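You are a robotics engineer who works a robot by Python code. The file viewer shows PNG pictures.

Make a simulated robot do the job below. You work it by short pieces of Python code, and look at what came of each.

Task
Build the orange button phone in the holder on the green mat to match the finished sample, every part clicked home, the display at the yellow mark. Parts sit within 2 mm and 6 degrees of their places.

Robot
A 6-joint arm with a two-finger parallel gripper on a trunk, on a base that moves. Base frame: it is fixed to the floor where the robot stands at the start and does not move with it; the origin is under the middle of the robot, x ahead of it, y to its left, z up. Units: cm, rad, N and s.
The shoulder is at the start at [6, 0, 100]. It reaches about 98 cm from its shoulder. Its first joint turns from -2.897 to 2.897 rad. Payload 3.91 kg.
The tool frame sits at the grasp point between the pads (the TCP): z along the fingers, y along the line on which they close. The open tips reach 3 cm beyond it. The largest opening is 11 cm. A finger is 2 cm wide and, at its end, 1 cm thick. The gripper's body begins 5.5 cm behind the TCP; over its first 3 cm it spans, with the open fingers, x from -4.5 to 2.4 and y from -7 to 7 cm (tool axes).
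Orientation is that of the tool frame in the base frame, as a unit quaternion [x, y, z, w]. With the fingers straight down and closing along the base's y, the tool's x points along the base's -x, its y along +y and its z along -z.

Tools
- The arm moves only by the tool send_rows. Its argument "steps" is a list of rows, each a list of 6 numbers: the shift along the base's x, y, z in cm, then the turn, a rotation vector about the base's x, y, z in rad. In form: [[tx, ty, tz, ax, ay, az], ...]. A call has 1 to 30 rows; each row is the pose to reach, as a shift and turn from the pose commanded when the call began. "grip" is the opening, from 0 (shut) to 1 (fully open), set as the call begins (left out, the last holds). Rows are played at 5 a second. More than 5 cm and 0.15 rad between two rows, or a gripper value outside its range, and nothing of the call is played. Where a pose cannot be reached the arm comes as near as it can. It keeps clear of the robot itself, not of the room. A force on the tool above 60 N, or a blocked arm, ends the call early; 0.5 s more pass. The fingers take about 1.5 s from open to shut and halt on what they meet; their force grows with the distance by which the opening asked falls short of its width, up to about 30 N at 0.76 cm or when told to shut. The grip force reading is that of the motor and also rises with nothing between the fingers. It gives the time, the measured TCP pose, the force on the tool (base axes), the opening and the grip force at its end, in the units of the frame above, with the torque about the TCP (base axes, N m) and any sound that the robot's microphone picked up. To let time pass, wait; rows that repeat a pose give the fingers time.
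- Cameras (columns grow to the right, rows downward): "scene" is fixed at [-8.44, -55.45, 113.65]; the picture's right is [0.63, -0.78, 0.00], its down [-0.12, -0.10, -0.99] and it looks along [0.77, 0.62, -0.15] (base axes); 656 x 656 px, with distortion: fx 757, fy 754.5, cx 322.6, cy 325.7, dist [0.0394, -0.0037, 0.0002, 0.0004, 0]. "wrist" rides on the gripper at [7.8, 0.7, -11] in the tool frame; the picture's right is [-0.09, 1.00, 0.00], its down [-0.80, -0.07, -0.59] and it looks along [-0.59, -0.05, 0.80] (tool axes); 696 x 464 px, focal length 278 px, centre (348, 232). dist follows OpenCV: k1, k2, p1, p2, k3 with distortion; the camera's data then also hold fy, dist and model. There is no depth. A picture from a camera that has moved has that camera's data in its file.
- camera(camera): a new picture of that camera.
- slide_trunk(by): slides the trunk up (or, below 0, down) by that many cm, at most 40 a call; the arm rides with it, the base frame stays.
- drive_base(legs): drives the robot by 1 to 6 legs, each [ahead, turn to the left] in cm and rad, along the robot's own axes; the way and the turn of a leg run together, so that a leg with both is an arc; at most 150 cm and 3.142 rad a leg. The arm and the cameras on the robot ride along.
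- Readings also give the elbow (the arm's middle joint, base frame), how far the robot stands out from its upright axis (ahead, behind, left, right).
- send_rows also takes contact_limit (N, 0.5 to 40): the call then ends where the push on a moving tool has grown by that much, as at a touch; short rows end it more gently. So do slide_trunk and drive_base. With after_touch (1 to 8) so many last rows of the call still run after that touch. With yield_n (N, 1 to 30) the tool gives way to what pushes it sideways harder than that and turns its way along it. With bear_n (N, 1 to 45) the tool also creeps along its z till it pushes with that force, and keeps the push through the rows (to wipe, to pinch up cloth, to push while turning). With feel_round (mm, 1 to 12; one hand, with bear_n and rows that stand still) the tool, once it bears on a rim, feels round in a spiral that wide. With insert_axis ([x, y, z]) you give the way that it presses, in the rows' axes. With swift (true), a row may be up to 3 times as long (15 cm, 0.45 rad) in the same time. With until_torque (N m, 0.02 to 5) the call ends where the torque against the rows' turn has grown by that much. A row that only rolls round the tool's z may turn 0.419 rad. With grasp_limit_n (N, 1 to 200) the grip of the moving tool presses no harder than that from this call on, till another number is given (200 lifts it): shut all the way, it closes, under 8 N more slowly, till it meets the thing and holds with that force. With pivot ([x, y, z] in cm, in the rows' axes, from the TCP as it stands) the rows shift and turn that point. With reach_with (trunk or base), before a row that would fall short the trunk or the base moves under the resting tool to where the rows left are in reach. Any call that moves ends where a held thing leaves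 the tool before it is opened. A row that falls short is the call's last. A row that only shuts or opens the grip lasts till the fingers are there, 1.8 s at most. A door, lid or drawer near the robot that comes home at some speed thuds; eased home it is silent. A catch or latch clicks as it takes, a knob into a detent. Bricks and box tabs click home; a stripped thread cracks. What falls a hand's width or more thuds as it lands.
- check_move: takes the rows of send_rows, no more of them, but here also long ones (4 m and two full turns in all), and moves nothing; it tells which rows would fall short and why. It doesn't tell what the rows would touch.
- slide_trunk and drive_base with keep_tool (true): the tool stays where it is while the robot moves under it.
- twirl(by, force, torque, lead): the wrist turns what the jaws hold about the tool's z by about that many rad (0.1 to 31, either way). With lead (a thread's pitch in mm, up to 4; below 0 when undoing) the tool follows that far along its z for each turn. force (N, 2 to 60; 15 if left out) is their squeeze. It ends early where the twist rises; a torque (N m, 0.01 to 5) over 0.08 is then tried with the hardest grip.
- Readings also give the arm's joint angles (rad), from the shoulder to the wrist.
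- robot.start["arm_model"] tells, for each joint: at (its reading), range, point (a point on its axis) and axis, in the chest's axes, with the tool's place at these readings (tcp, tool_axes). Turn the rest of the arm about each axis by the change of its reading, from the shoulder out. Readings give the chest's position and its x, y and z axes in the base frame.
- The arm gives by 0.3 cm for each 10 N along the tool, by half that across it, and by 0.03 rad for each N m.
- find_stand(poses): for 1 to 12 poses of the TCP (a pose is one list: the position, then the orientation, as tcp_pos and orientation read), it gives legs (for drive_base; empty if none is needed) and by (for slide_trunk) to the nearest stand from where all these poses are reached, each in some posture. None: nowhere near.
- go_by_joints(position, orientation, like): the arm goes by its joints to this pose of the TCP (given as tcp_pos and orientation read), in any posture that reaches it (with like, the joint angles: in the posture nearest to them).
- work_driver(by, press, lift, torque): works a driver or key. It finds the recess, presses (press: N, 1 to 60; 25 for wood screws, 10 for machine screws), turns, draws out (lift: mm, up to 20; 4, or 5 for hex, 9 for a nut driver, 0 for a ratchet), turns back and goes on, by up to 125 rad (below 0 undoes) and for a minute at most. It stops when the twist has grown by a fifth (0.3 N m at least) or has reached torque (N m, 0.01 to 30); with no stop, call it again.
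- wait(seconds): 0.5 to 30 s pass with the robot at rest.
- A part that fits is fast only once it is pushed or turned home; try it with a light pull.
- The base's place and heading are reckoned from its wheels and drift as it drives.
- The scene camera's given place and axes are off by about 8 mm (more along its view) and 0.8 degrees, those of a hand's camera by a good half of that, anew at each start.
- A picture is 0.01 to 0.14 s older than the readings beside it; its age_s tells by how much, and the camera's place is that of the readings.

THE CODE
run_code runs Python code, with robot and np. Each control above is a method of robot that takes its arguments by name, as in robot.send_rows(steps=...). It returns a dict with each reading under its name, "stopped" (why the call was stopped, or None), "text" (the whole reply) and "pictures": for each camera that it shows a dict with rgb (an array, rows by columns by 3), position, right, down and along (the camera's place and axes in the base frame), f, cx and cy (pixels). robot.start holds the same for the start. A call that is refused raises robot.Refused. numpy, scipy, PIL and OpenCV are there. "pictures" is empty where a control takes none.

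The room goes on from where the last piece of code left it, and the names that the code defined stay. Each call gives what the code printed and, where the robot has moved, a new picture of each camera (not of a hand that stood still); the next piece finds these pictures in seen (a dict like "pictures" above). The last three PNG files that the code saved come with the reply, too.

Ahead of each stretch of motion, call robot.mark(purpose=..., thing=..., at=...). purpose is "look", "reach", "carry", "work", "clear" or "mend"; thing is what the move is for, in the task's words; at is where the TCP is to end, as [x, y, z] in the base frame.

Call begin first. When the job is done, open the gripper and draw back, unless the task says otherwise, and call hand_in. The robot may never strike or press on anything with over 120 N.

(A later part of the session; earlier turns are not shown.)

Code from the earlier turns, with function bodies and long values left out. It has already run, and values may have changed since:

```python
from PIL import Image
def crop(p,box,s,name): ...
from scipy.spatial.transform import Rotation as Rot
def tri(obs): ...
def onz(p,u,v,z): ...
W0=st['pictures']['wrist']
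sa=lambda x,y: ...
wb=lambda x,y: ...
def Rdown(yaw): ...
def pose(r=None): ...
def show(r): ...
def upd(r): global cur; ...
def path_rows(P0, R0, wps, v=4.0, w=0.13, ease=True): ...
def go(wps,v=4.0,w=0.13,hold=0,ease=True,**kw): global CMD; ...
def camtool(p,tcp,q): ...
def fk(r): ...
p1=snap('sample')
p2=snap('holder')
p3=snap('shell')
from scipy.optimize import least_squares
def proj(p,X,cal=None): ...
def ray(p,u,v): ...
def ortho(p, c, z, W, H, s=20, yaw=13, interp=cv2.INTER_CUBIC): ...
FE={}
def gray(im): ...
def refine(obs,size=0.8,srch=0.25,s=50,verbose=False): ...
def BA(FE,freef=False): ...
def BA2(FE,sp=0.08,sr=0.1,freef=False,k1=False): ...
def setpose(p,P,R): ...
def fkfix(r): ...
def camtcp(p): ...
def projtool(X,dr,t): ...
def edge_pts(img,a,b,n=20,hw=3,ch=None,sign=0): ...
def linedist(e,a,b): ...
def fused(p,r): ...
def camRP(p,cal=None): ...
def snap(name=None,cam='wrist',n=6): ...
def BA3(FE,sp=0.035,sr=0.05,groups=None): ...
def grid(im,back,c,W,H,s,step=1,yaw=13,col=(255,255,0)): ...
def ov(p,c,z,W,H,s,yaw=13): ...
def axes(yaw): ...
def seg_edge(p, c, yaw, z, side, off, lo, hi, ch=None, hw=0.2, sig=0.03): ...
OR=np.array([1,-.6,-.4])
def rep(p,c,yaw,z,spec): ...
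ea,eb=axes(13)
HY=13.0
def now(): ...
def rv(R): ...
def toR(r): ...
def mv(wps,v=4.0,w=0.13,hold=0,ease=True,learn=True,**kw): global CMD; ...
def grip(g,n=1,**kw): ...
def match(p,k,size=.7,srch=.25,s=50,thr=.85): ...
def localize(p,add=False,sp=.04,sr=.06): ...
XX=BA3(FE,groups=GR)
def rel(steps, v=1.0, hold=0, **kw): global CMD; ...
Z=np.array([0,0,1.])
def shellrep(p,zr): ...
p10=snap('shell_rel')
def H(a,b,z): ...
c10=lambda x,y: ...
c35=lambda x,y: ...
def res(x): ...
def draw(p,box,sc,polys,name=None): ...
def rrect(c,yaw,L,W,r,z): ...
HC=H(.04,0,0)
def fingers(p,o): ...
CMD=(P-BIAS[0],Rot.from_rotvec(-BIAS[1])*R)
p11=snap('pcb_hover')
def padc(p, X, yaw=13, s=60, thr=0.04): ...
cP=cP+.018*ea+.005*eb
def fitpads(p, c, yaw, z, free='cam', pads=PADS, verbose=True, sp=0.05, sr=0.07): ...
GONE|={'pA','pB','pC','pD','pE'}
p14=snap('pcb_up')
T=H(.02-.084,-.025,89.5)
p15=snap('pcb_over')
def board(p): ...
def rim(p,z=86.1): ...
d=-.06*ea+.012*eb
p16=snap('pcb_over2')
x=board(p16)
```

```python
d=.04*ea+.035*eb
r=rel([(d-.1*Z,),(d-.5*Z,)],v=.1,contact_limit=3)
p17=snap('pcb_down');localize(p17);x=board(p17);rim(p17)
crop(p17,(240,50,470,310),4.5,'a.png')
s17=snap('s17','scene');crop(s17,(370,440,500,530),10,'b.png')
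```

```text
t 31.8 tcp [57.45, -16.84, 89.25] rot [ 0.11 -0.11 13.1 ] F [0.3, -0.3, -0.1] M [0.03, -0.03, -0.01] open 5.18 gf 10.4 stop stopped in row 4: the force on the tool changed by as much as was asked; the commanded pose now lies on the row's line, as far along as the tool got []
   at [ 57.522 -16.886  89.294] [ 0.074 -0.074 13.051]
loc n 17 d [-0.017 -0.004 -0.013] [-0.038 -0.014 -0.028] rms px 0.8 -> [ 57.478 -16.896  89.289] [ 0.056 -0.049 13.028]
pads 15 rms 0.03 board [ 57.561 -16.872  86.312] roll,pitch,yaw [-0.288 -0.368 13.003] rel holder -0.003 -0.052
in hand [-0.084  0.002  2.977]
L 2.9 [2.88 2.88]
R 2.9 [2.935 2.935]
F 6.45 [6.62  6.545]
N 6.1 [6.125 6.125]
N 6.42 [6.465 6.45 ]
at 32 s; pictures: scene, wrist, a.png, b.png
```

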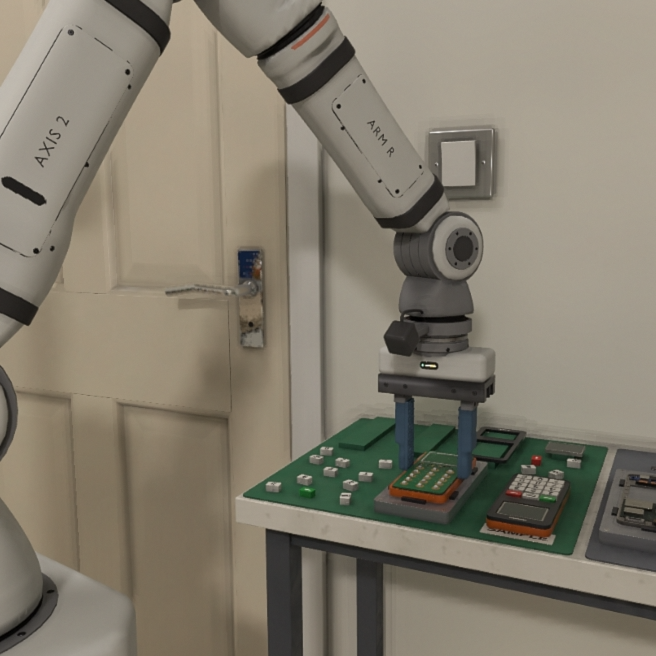

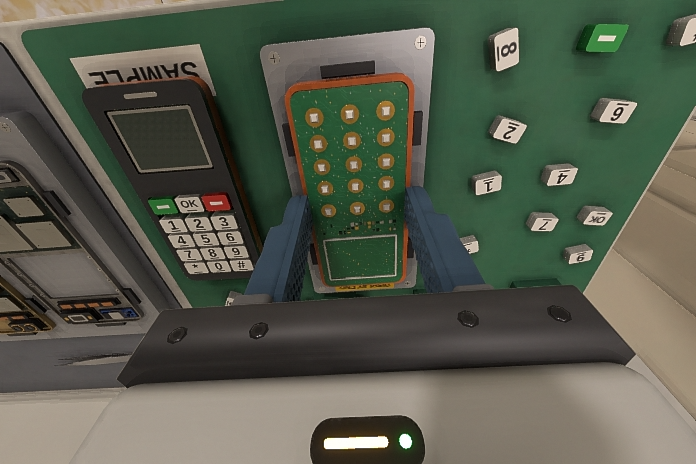

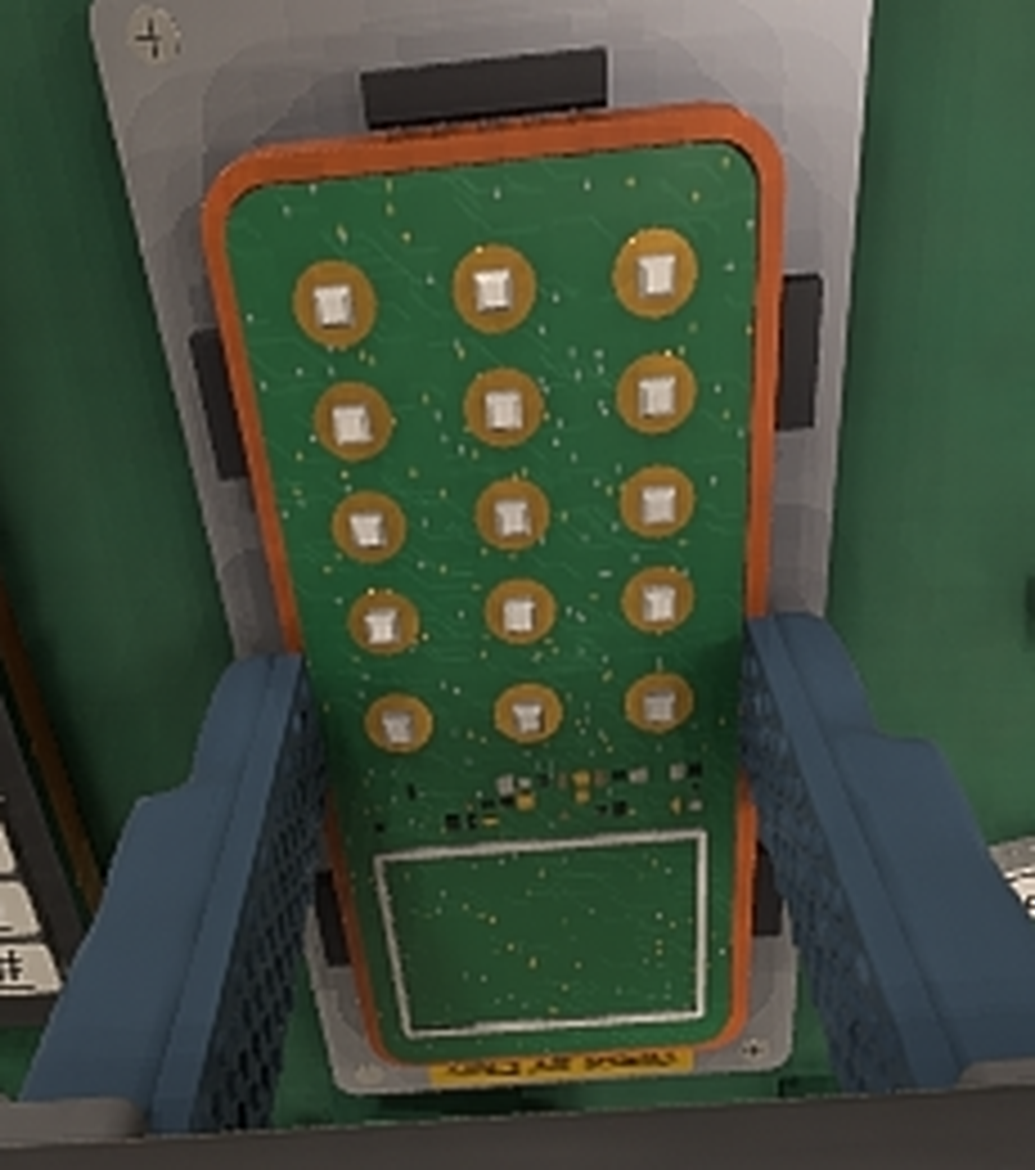

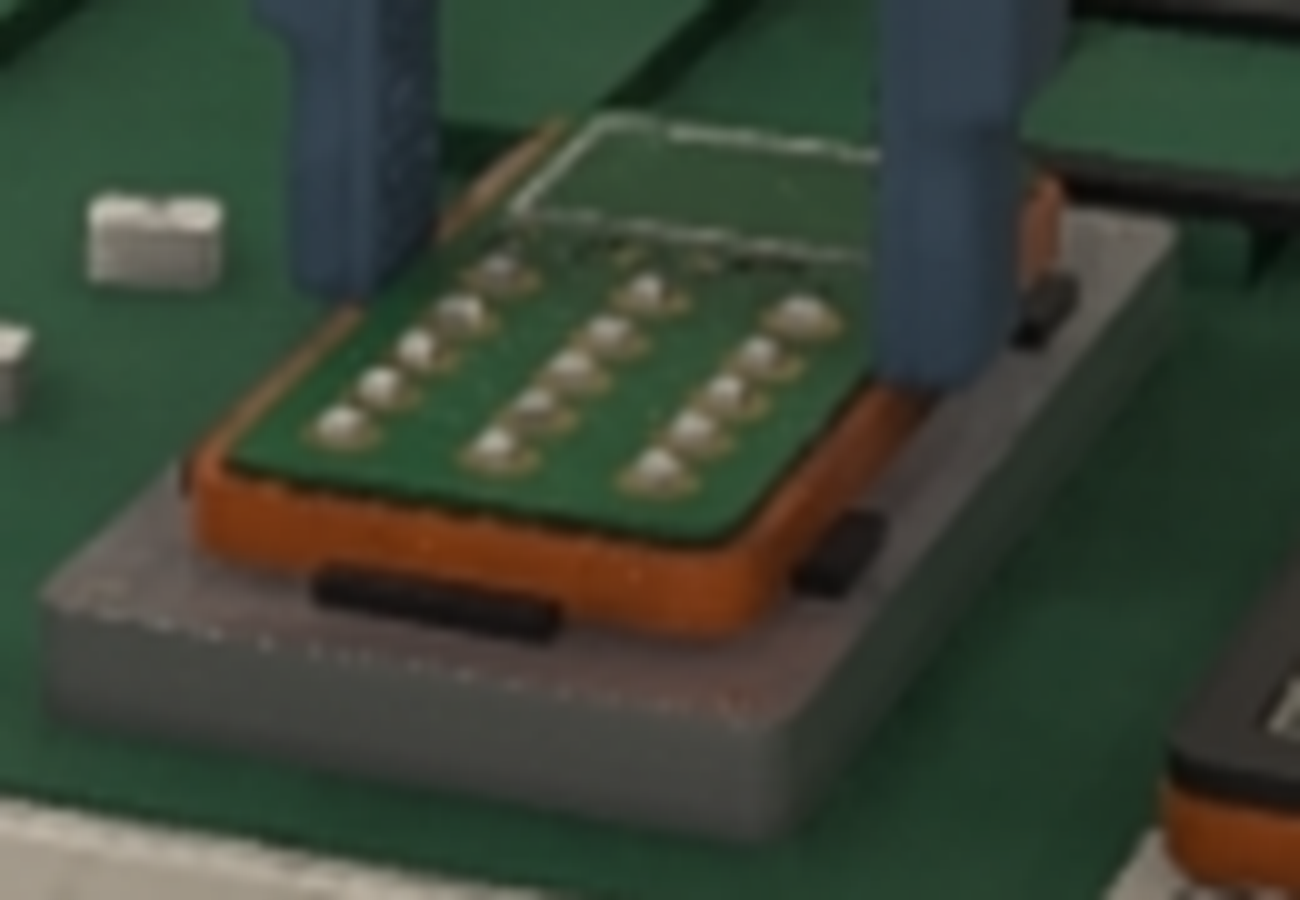

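```python
def localize(p,add=False,sp=.05,sr=.07,quiet=False):
    ob={k:match(p,k) for k in XX if k not in GONE};ob={k:v for k,v in ob.items() if v is not None}
    for it in range(3):
        if len(ob)<2: print('loc: too few',list(ob));return
        X=np.array([XX[k] for k in ob]);uv=np.array(list(ob.values()))
        def res(x):
            p['P']=p['P0']+x[:3];p['R']=Rot.from_rotvec(x[3:])*p['R0']
            return np.r_[(proj(p,X)-uv).ravel()/.12,x[:3]/sp,x[3:]/np.radians(sr)]
        s=least_squares(res,np.zeros(6),loss='soft_l1',f_scale=1.5);r=res(s.x);e=np.linalg.norm(r[:-6].reshape(-1,2),axis=1)*.12
        if e.max()<.45 or len(ob)<4: break
        ob={k:v for (k,v),ee in zip(ob.items(),e) if ee<max(.45,.7*e.max())}
    if not quiet: print('loc n',len(ob),'rms px',round(.12*np.sqrt(np.mean(r[:-6]**2)),2),'->',p['P'],rv(p['R']))
    if add:
        for k,v in ob.items(): FE[k].append([p,*v])
    return ob
localize(p17);board(p17)
r=rel([(.05*eb+.01*ea,),(.08*eb+.01*ea-.25*Z,)],v=.1,hold=1)
p18=snap('pcb_down2');localize(p18);x=board(p18);rim(p18)
s18=snap('s18','scene');crop(s18,(370,440,500,530),10,'b.png')
```

```text
loc n 16 rms px 0.07 -> [ 57.48  -16.897  89.292] [ 0.054  0.006 13.043]
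pads 15 rms 0.03 board [ 57.561 -16.873  86.316] roll,pitch,yaw [-0.28  -0.321 13.018] rel holder -0.004 -0.053
in hand [-0.084  0.002  2.976]
t 33.0 tcp [57.42, -16.79, 89.22] rot [ 0.   -0.11 13.1 ] F [-1.0, -0.5, 4.4] M [0.03, -0.01, 0.01] open 5.18 gf 10.6 stop None []
   at [ 57.483 -16.81   89.247] [ 0.011 -0.013 13.111]
loc n 16 rms px 0.06 -> [ 57.453 -16.846  89.266] [ 0.051 -0.001 13.048]
pads 15 rms 0.03 board [ 57.535 -16.823  86.29 ] roll,pitch,yaw [-0.27  -0.35  13.015] rel holder -0.018 0.002
in hand [-0.084  0.001  2.976]
L 2.9 [2.93 2.93]
R 2.9 [2.88  2.875]
F 6.45 [6.51  6.505]
N 6.1 [6.14 6.14]
N 6.42 [6.48 6.47]
at 33 s; pictures: scene, wrist, b.png
```

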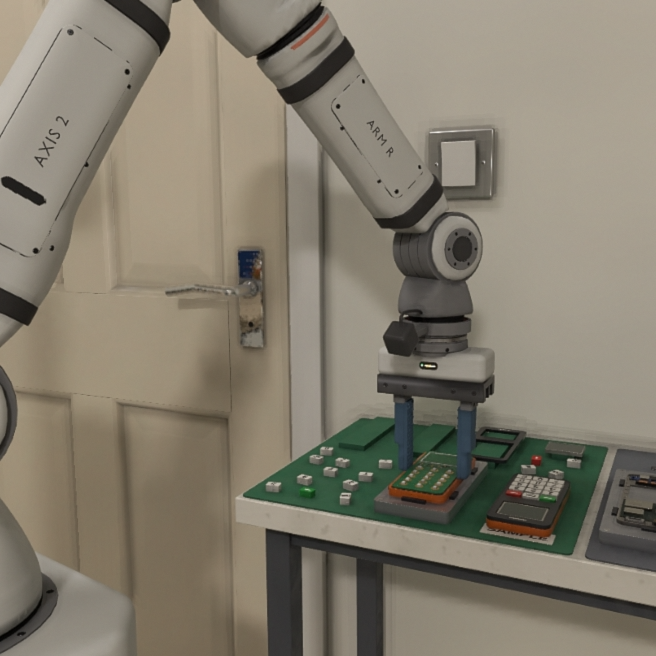

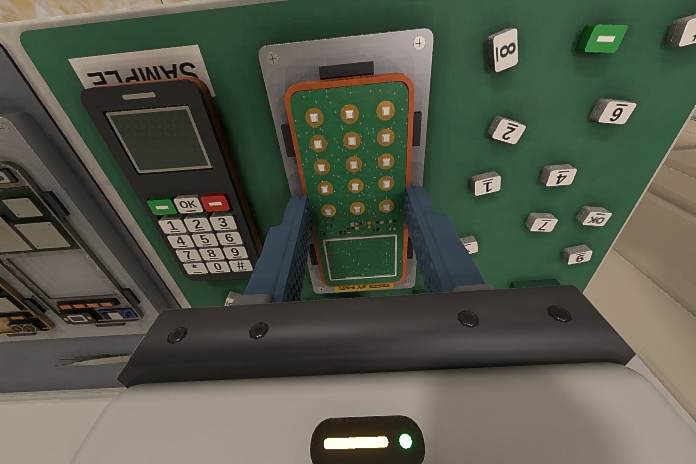

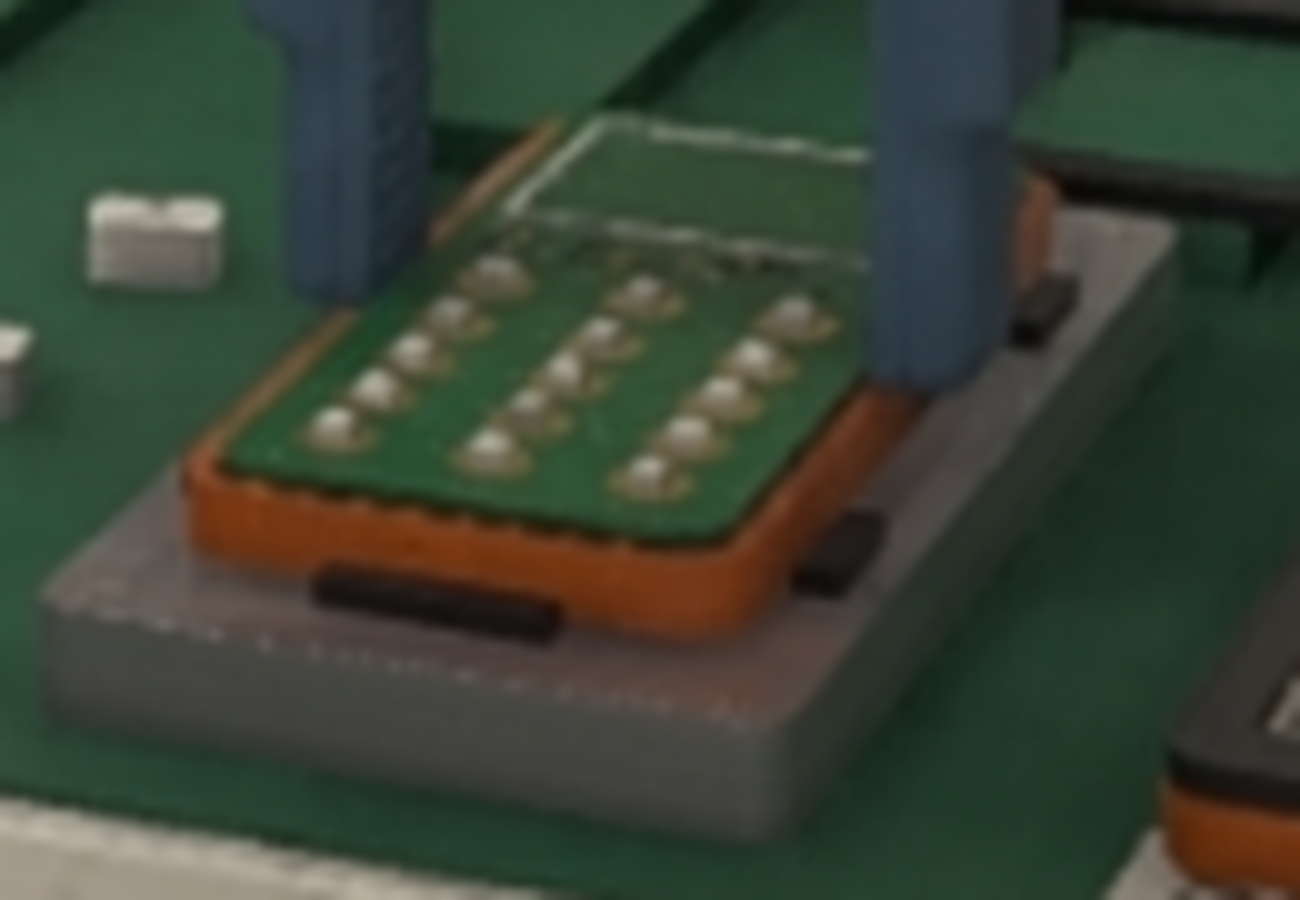

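```python
r=rel([(.09*eb+.02*ea,)],v=.1,hold=1)
p19=snap('pcb_down3');localize(p19);x=board(p19);rim(p19)
```

```text
t 33.9 tcp [57.4, -16.56, 89.3] rot [-0.23 -0.11 13.1 ] F [0.6, -1.9, 5.3] M [-0.04, -0.03, -0.02] open 5.18 gf 11.0 stop None []
   at [ 57.499 -16.675  89.247] [-0.202 -0.12  13.042]
loc n 16 rms px 0.05 -> [ 57.462 -16.749  89.267] [-0.216 -0.145 13.007]
pads 15 rms 0.03 board [ 57.553 -16.739  86.291] roll,pitch,yaw [-0.532 -0.446 12.985] rel holder 0.018 0.08
in hand [-0.084  0.002  2.976]
L 2.9 [2.935 2.945]
R 2.9 [2.875 2.875]
F 6.45 [6.7 6.7]
N 6.1 [6.12  6.125]
N 6.42 [6.465 6.455]
at 34 s; pictures: scene, wrist
```

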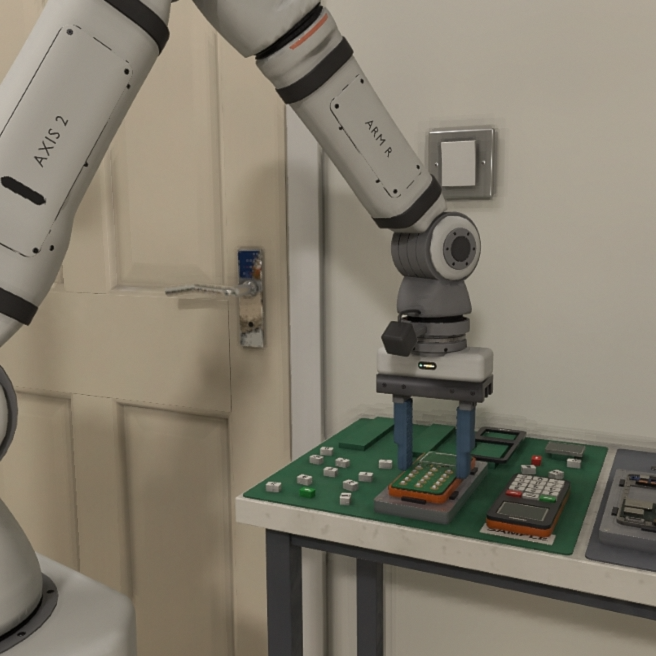

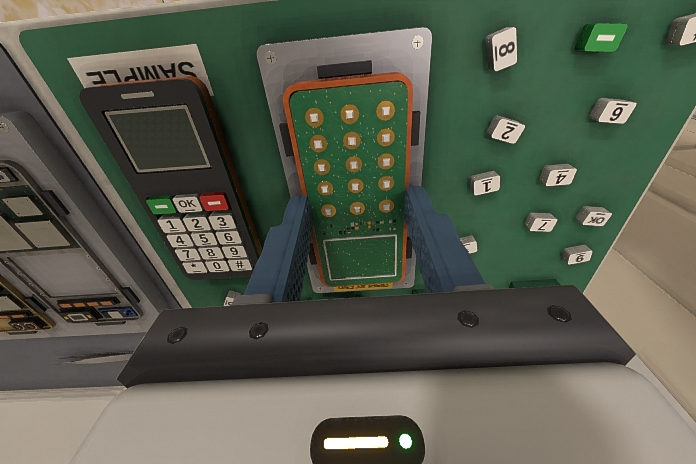

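```python
r=rel([(-.075*eb-.0*ea+.22*Z,)],v=.1,hold=1)
p20=snap('pcb_down4');localize(p20);x=board(p20);rim(p20)
```

```text
t 35.0 tcp [57.35, -16.58, 89.32] rot [-0.11  0.   13.1 ] F [0.0, -0.4, 0.7] M [-0.02, 0.0, -0.01] open 5.18 gf 11.0 stop None []
   at [ 57.425 -16.718  89.318] [-0.107 -0.026 13.011]
loc n 16 rms px 0.08 -> [ 57.419 -16.775  89.29 ] [-0.073 -0.01  13.007]
pads 15 rms 0.03 board [ 57.502 -16.759  86.313] roll,pitch,yaw [-0.39  -0.361 12.983] rel holder -0.035 0.072
in hand [-0.085  0.001  2.977]
L 2.9 [2.935 2.94 ]
R 2.9 [2.885 2.88 ]
F 6.45 [6.52 6.52]
N 6.1 [6.16 6.16]
N 6.42 [6.5  6.49]
at 35 s; pictures: scene, wrist
```

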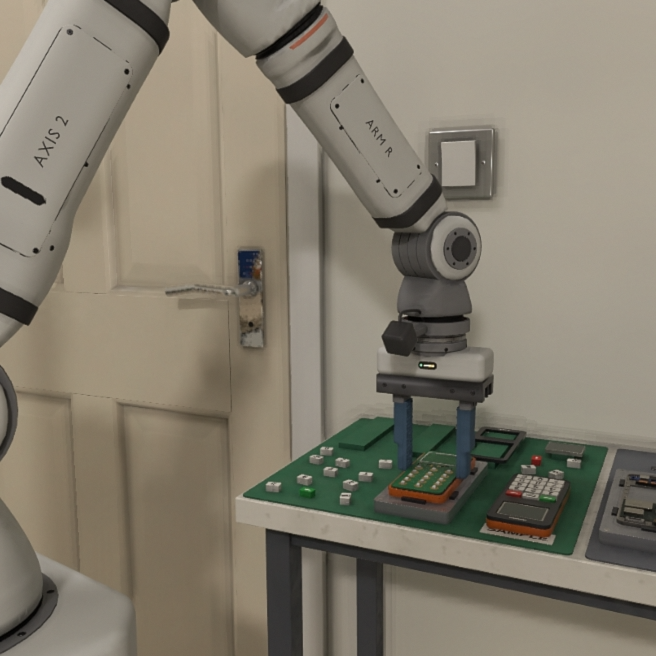

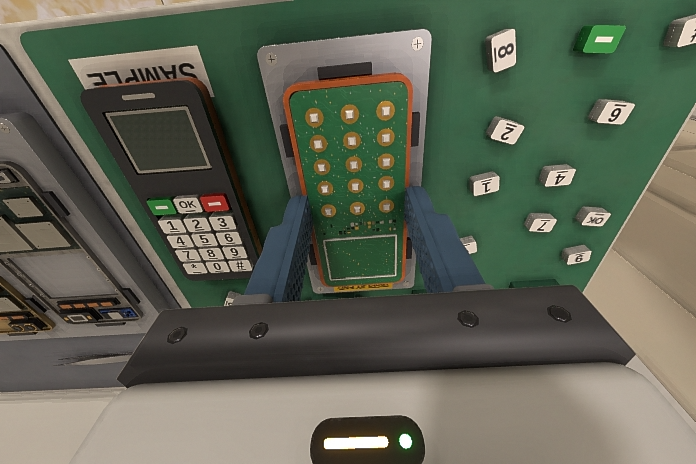

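```python
r=rel([(-.055*eb+.03*Z,)],v=.1,hold=1)
p21=snap('pcb_down5');localize(p21);x=board(p21);rim(p21)
```

```text
t 35.9 tcp [57.48, -16.85, 89.38] rot [-0.11  0.   13.1 ] F [0.8, -0.4, -0.6] M [0.0, 0.03, 0.01] open 5.18 gf 10.9 stop None []
   at [ 57.483 -16.806  89.374] [-0.089  0.01  13.051]
loc n 16 rms px 0.08 -> [ 57.466 -16.812  89.373] [-0.07  -0.027 12.997]
pads 15 rms 0.03 board [ 57.55  -16.795  86.397] roll,pitch,yaw [-0.385 -0.359 12.977] rel holder 0.003 0.026
in hand [-0.084  0.002  2.976]
L 2.9 [2.92  2.925]
R 2.9 [2.9   2.895]
F 6.45 [6.2 6.7]
N 6.1 [6.145 6.145]
N 6.42 [6.485 6.48 ]
at 36 s; pictures: scene, wrist
```

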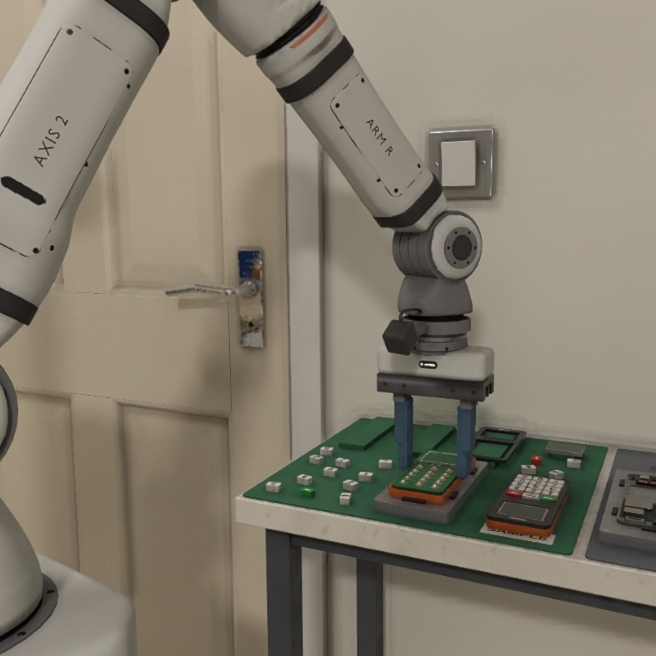

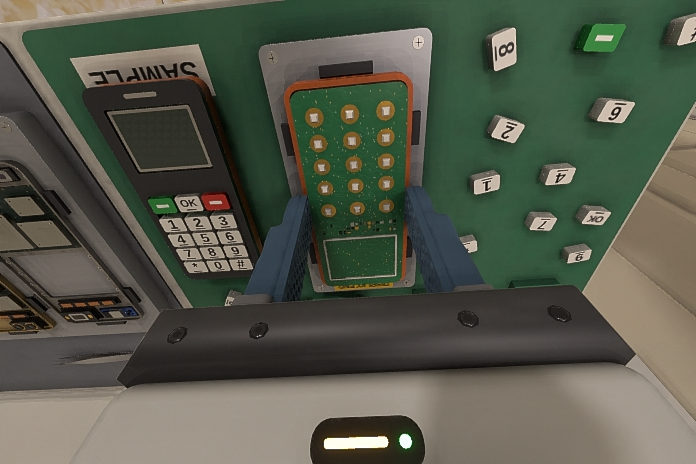

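```python
robot.mark(purpose='clear',thing='circuit board',at=[57.47,-16.81,89.37])
r=grip(0.52,1)
p22=snap('pcb_rel');localize(p22)
for z in (86.0,86.15,86.3):
    x=fitpads(p22,H(0,.02,0),13,z,'board')
rim(p22)
crop(p22,(240,50,470,310),4.5,'a.png')
s22=snap('s22','scene');crop(s22,(370,440,500,530),10,'b.png')
```

```text
t 36.5 tcp [57.5, -16.85, 89.35] rot [-0.11  0.   13.1 ] F [0.1, 0.4, 0.0] M [0.01, 0.01, -0.03] open 5.66 gf 0.1 stop None []
loc n 15 rms px 0.06 -> [ 57.485 -16.805  89.348] [-0.057  0.045 13.021]
pads 15 rms 0.03 board [ 57.547 -16.787  86.13 ] roll,pitch,yaw [-0.017 -0.257 12.996] rel holder 0.002 0.034
pads 15 rms 0.03 board [ 57.547 -16.787  86.131] roll,pitch,yaw [-0.033 -0.249 12.996] rel holder 0.001 0.034
pads 15 rms 0.03 board [ 57.547 -16.787  86.131] roll,pitch,yaw [-0.034 -0.255 12.997] rel holder 0.001 0.034
L 2.9 [2.92 2.92]
R 2.9 [2.905 2.9  ]
F 6.45 [6.44  6.425]
N 6.1 [6.145 6.145]
N 6.42 [6.475 6.47 ]
at 37 s; pictures: scene, wrist, a.png, b.png
```

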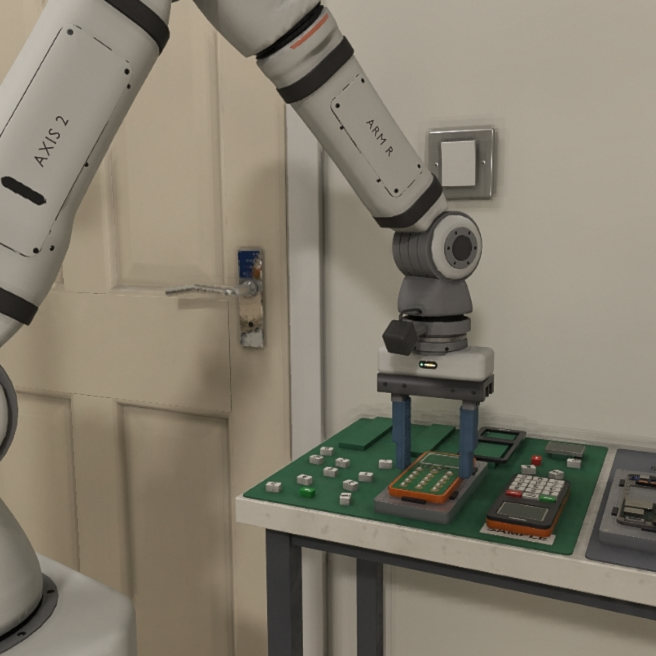

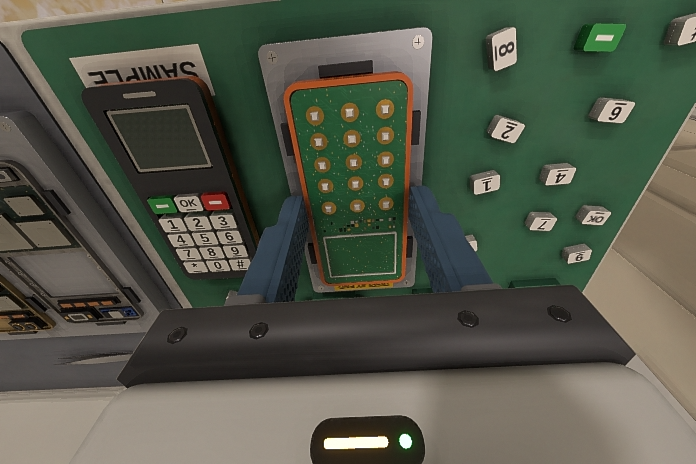

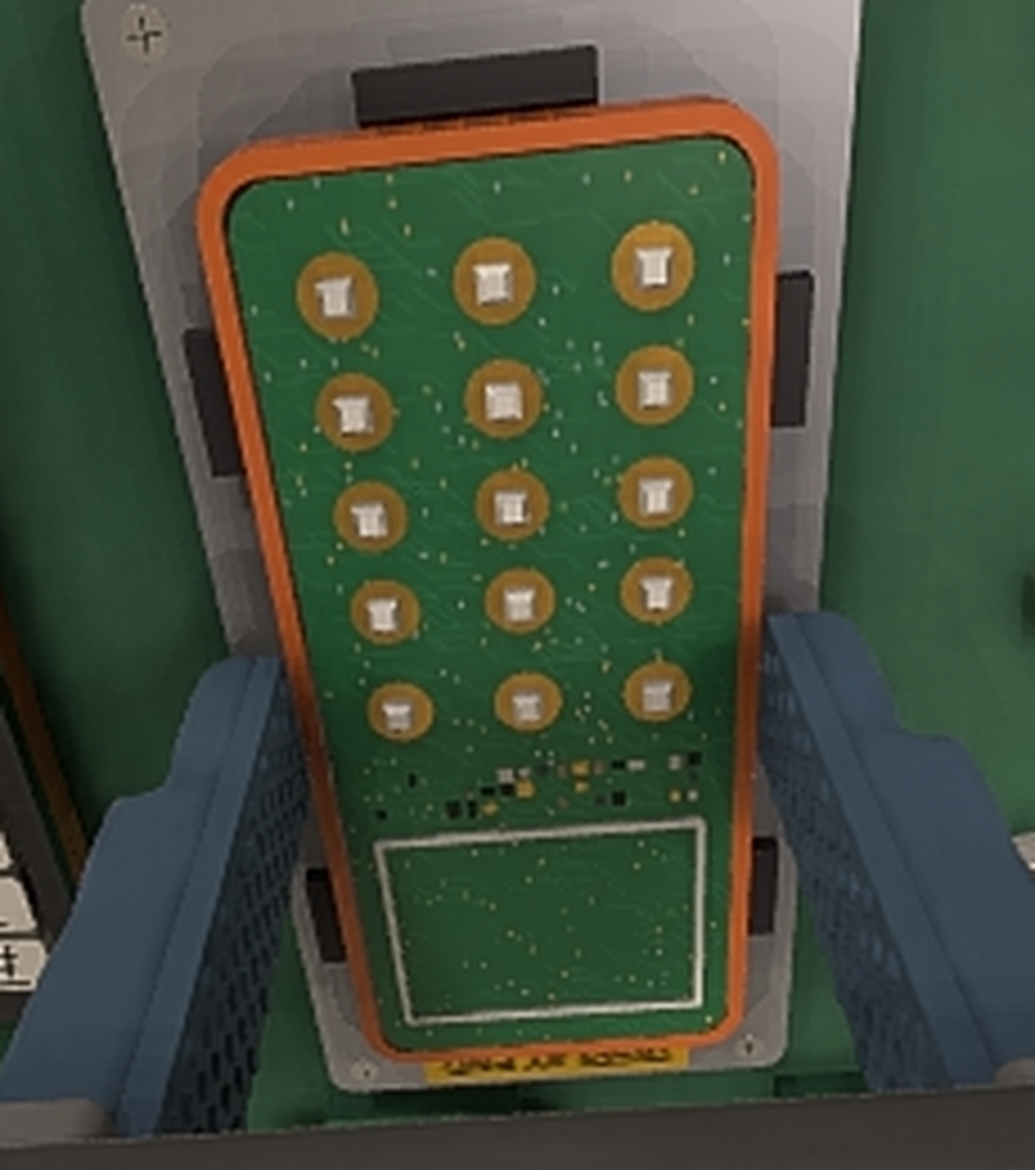

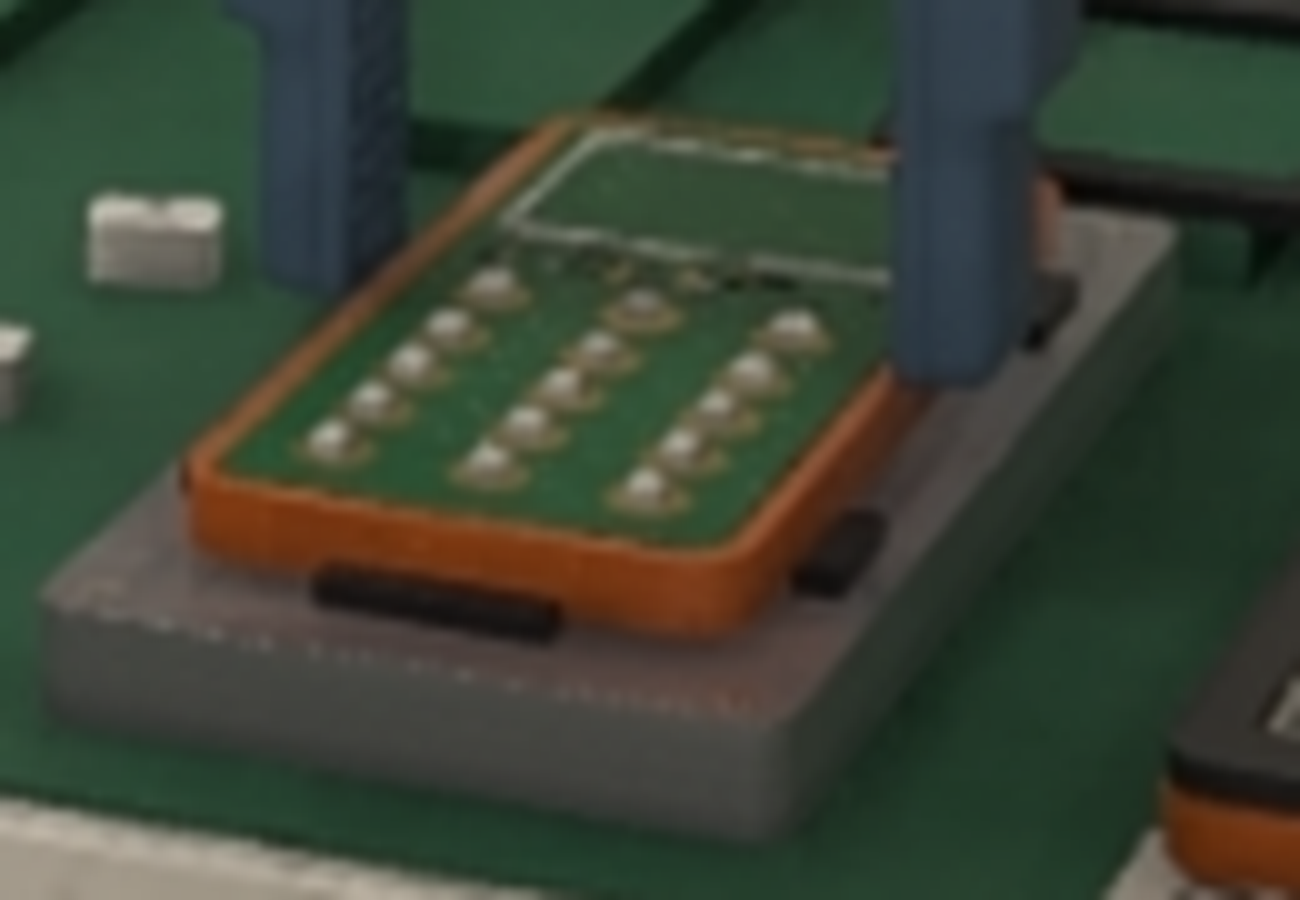

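```python
TIP=3.15
def show(r):
    R=Rot.from_quat(r['orientation']);e=(R*Rot.from_quat([0,1,0,0]).inv()).as_rotvec()
    known=('time_s','tcp_pos','orientation','wrist_force','moment','opening','gripper_force','joint angles','elbow','joints allow','trunk travel','robot x','stands out','chest ')
    extra=[l.replace('; the commanded pose now lies on the row\'s line, as far along as the tool got','') for l in r['text'].split('\n') if not l.startswith(known)]
    print('t',r['time_s'],'F',r['wrist_force'],'M',r.get('moment'),'open',r['opening'],'gf',r['gripper_force'],extra)
robot.mark(purpose='work',thing='circuit board',at=[57.55,-16.79,89.15])
r=rel([(.06*ea+.8*Z,)],v=.6,grip=0.4)
r=grip(0.058,1)
p23=snap('pcb_press0');localize(p23)
d=H(0,.03,0)-p23['P'];d[2]=0;print(d)
r=rel([(d-.5*Z,),(d-2.0*Z,)],v=.15,contact_limit=22)
p24=snap('pcb_press1');localize(p24);x=fitpads(p24,H(0,.02,0),13,86.05,'board');rim(p24)
```

```text
t 37.4 F [0.4, 0.4, -0.6] M [-0.02, 0.03, 0.0] open 4.47 gf 0.1 []
   at [ 57.507 -16.799  90.067] [-0.09   0.045 12.972]
t 39.3 F [0.5, 0.4, 0.0] M [-0.01, 0.02, -0.01] open 0.95 gf 0.0 ['mean force: [0.0, 0.03, -0.11]']
loc n 18 rms px 0.06 -> [ 57.57  -16.791  90.117] [-0.057  0.091 13.036]
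[-0.024 -0.001  0.   ]
t 42.9 F [0.8, 0.4, 3.8] M [0.02, 0.01, 0.03] open 0.71 gf 0.4 ['heard: snap', 'stopped in row 15: the force on the tool changed by as much as was asked']
   at [ 57.55  -16.856  89.042] [-0.17  -0.227 13.031]
loc n 16 rms px 0.07 -> [ 57.543 -16.85   89.06 ] [-0.173 -0.275 13.045]
pads 13 rms 0.09 board [ 57.602 -16.823  85.877] roll,pitch,yaw [-0.03  -0.132 13.043] rel holder 0.047 -0.013
L 2.9 [2.87  2.895]
R 2.9 [2.895 2.7  ]
F 6.45 [6.325 6.295]
N 6.1 [6.125 6.125]
N 6.42 [6.445 6.44 ]
at 43 s; pictures: scene, wrist
```

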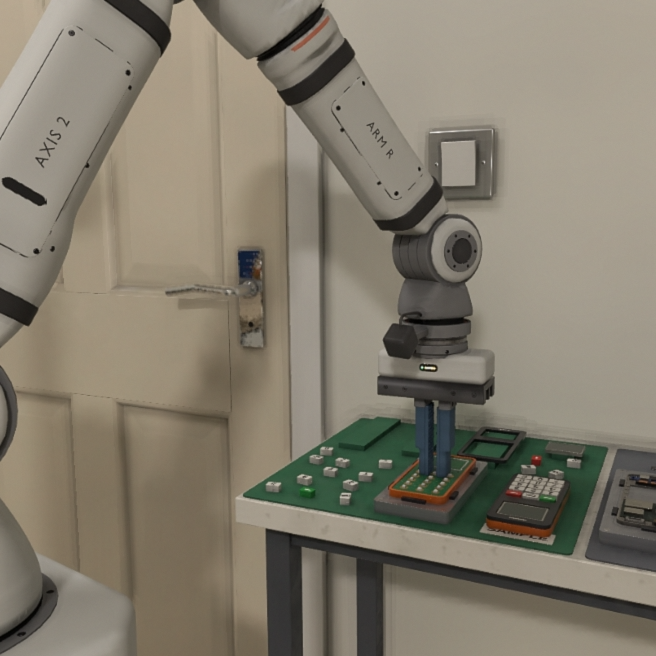

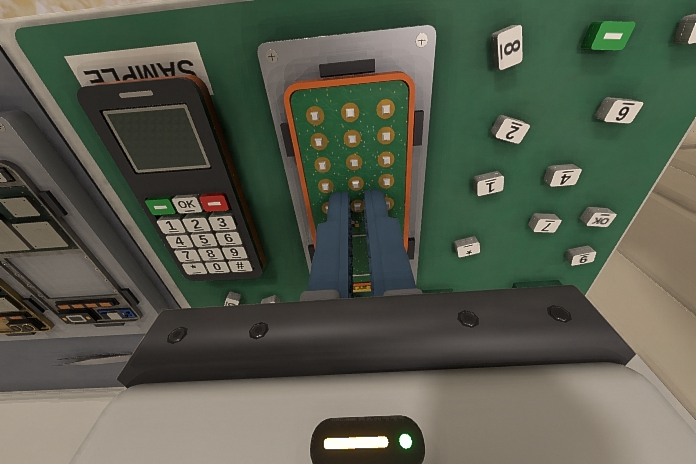

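```python
cD=np.array([77.0,-23.2,0])
Image.fromarray(np.hstack([ov(p,cD,85.2,7,7,70) for p in (p3,p11,p14)])).save('a.png')
cS=XX['s5'].copy();cS[2]=0;cS=cS-2.6*ea
Image.fromarray(np.hstack([ov(p,cS,85.38,7,14,70) for p in (p1,p2,p24)])).save('b.png')
crop(s22,(505,430,600,490),14,'c.png')
```

```text
at 43 s; pictures: a.png, b.png, c.png
```

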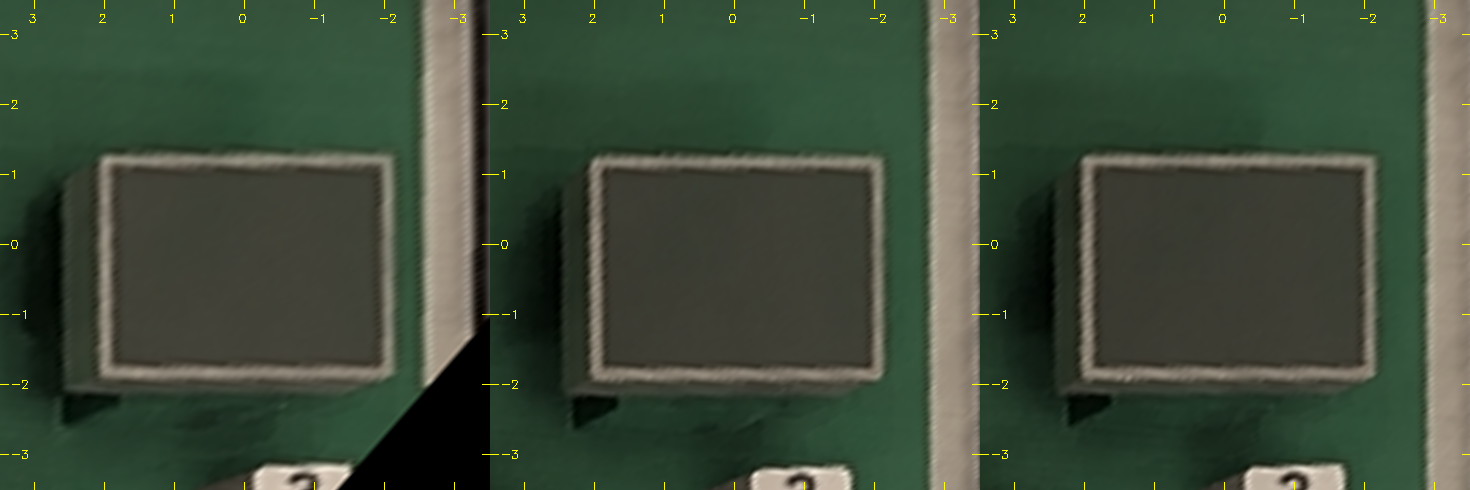

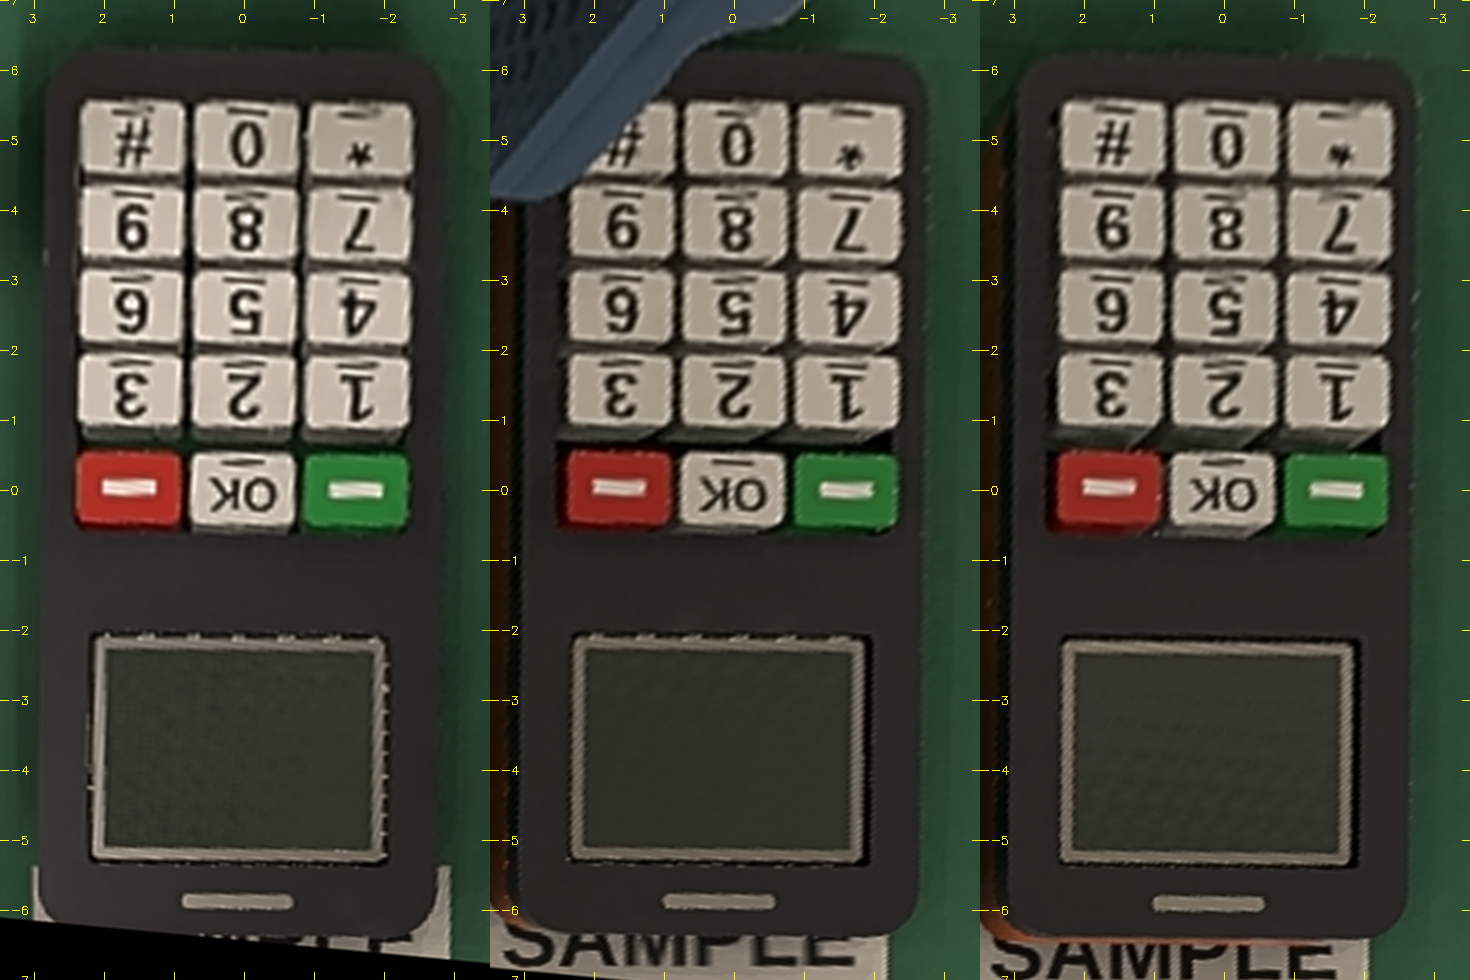

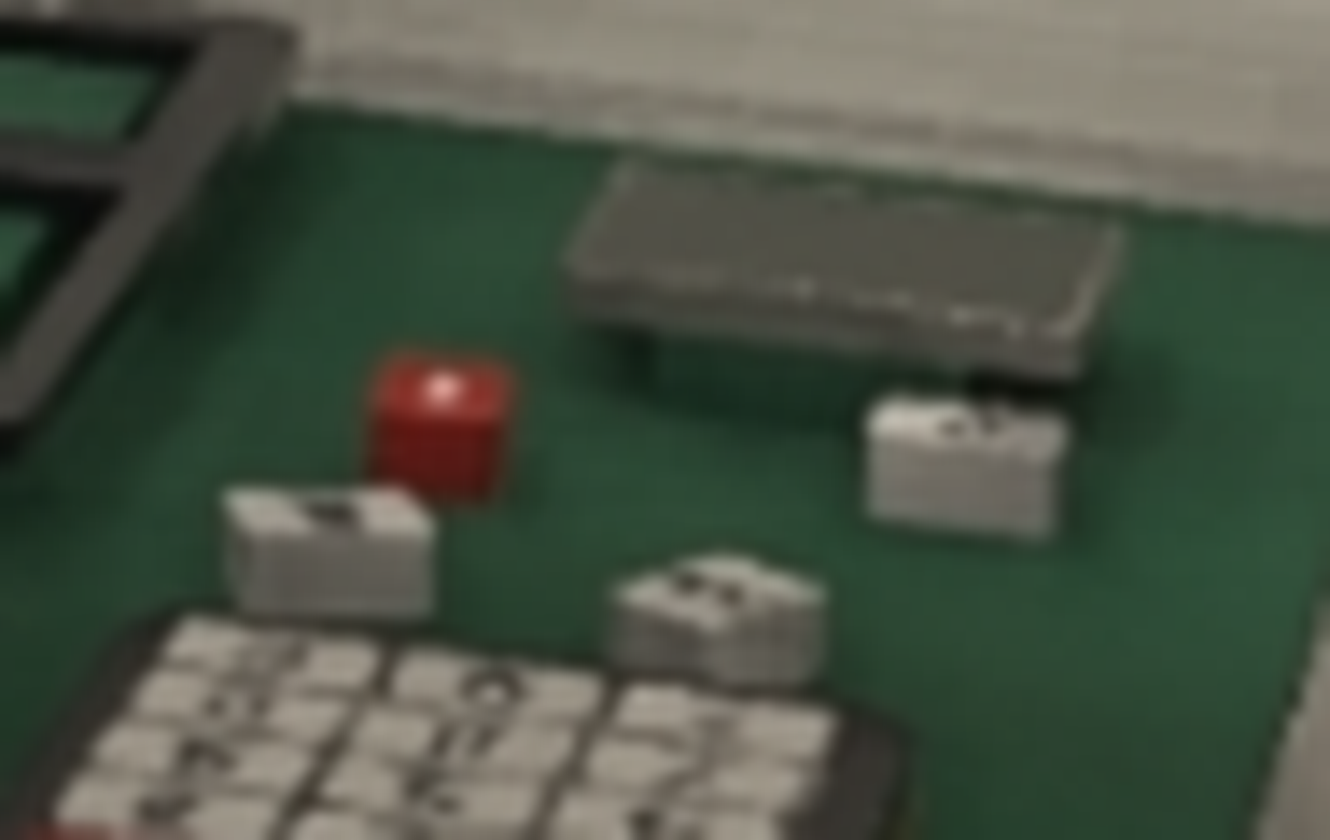

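```python
W0['P']=np.array([32.05,-28.62,115.83]);W0['R']=Rdown(0)
crop(W0,(250,90,520,240),5,'a.png')
cD=cD-.33*ea-.04*eb
for n,uv in [('base bottom',(350,172)),('base top',(350,184))]:
    X=onz(W0,*uv,0);print(n,X,(X-cD)@ea)
o=ov(p14,(80,-18),83.9,24,16,40);Image.fromarray(o).save('b.png');print((np.array([80,-18,0])-cD)@ea)
# door frame's edge (on the wall), seen by the scene camera and the wrist camera
crop(p14,(560,60,696,320),4,'c.png')
```

```text
base bottom [ 79.829 -32.102   0.   ] 1.0836207745601594
base top [ 86.22  -32.642   0.   ] 7.1900805932268925
4.422855676943797
at 43 s; pictures: a.png, b.png, c.png
```

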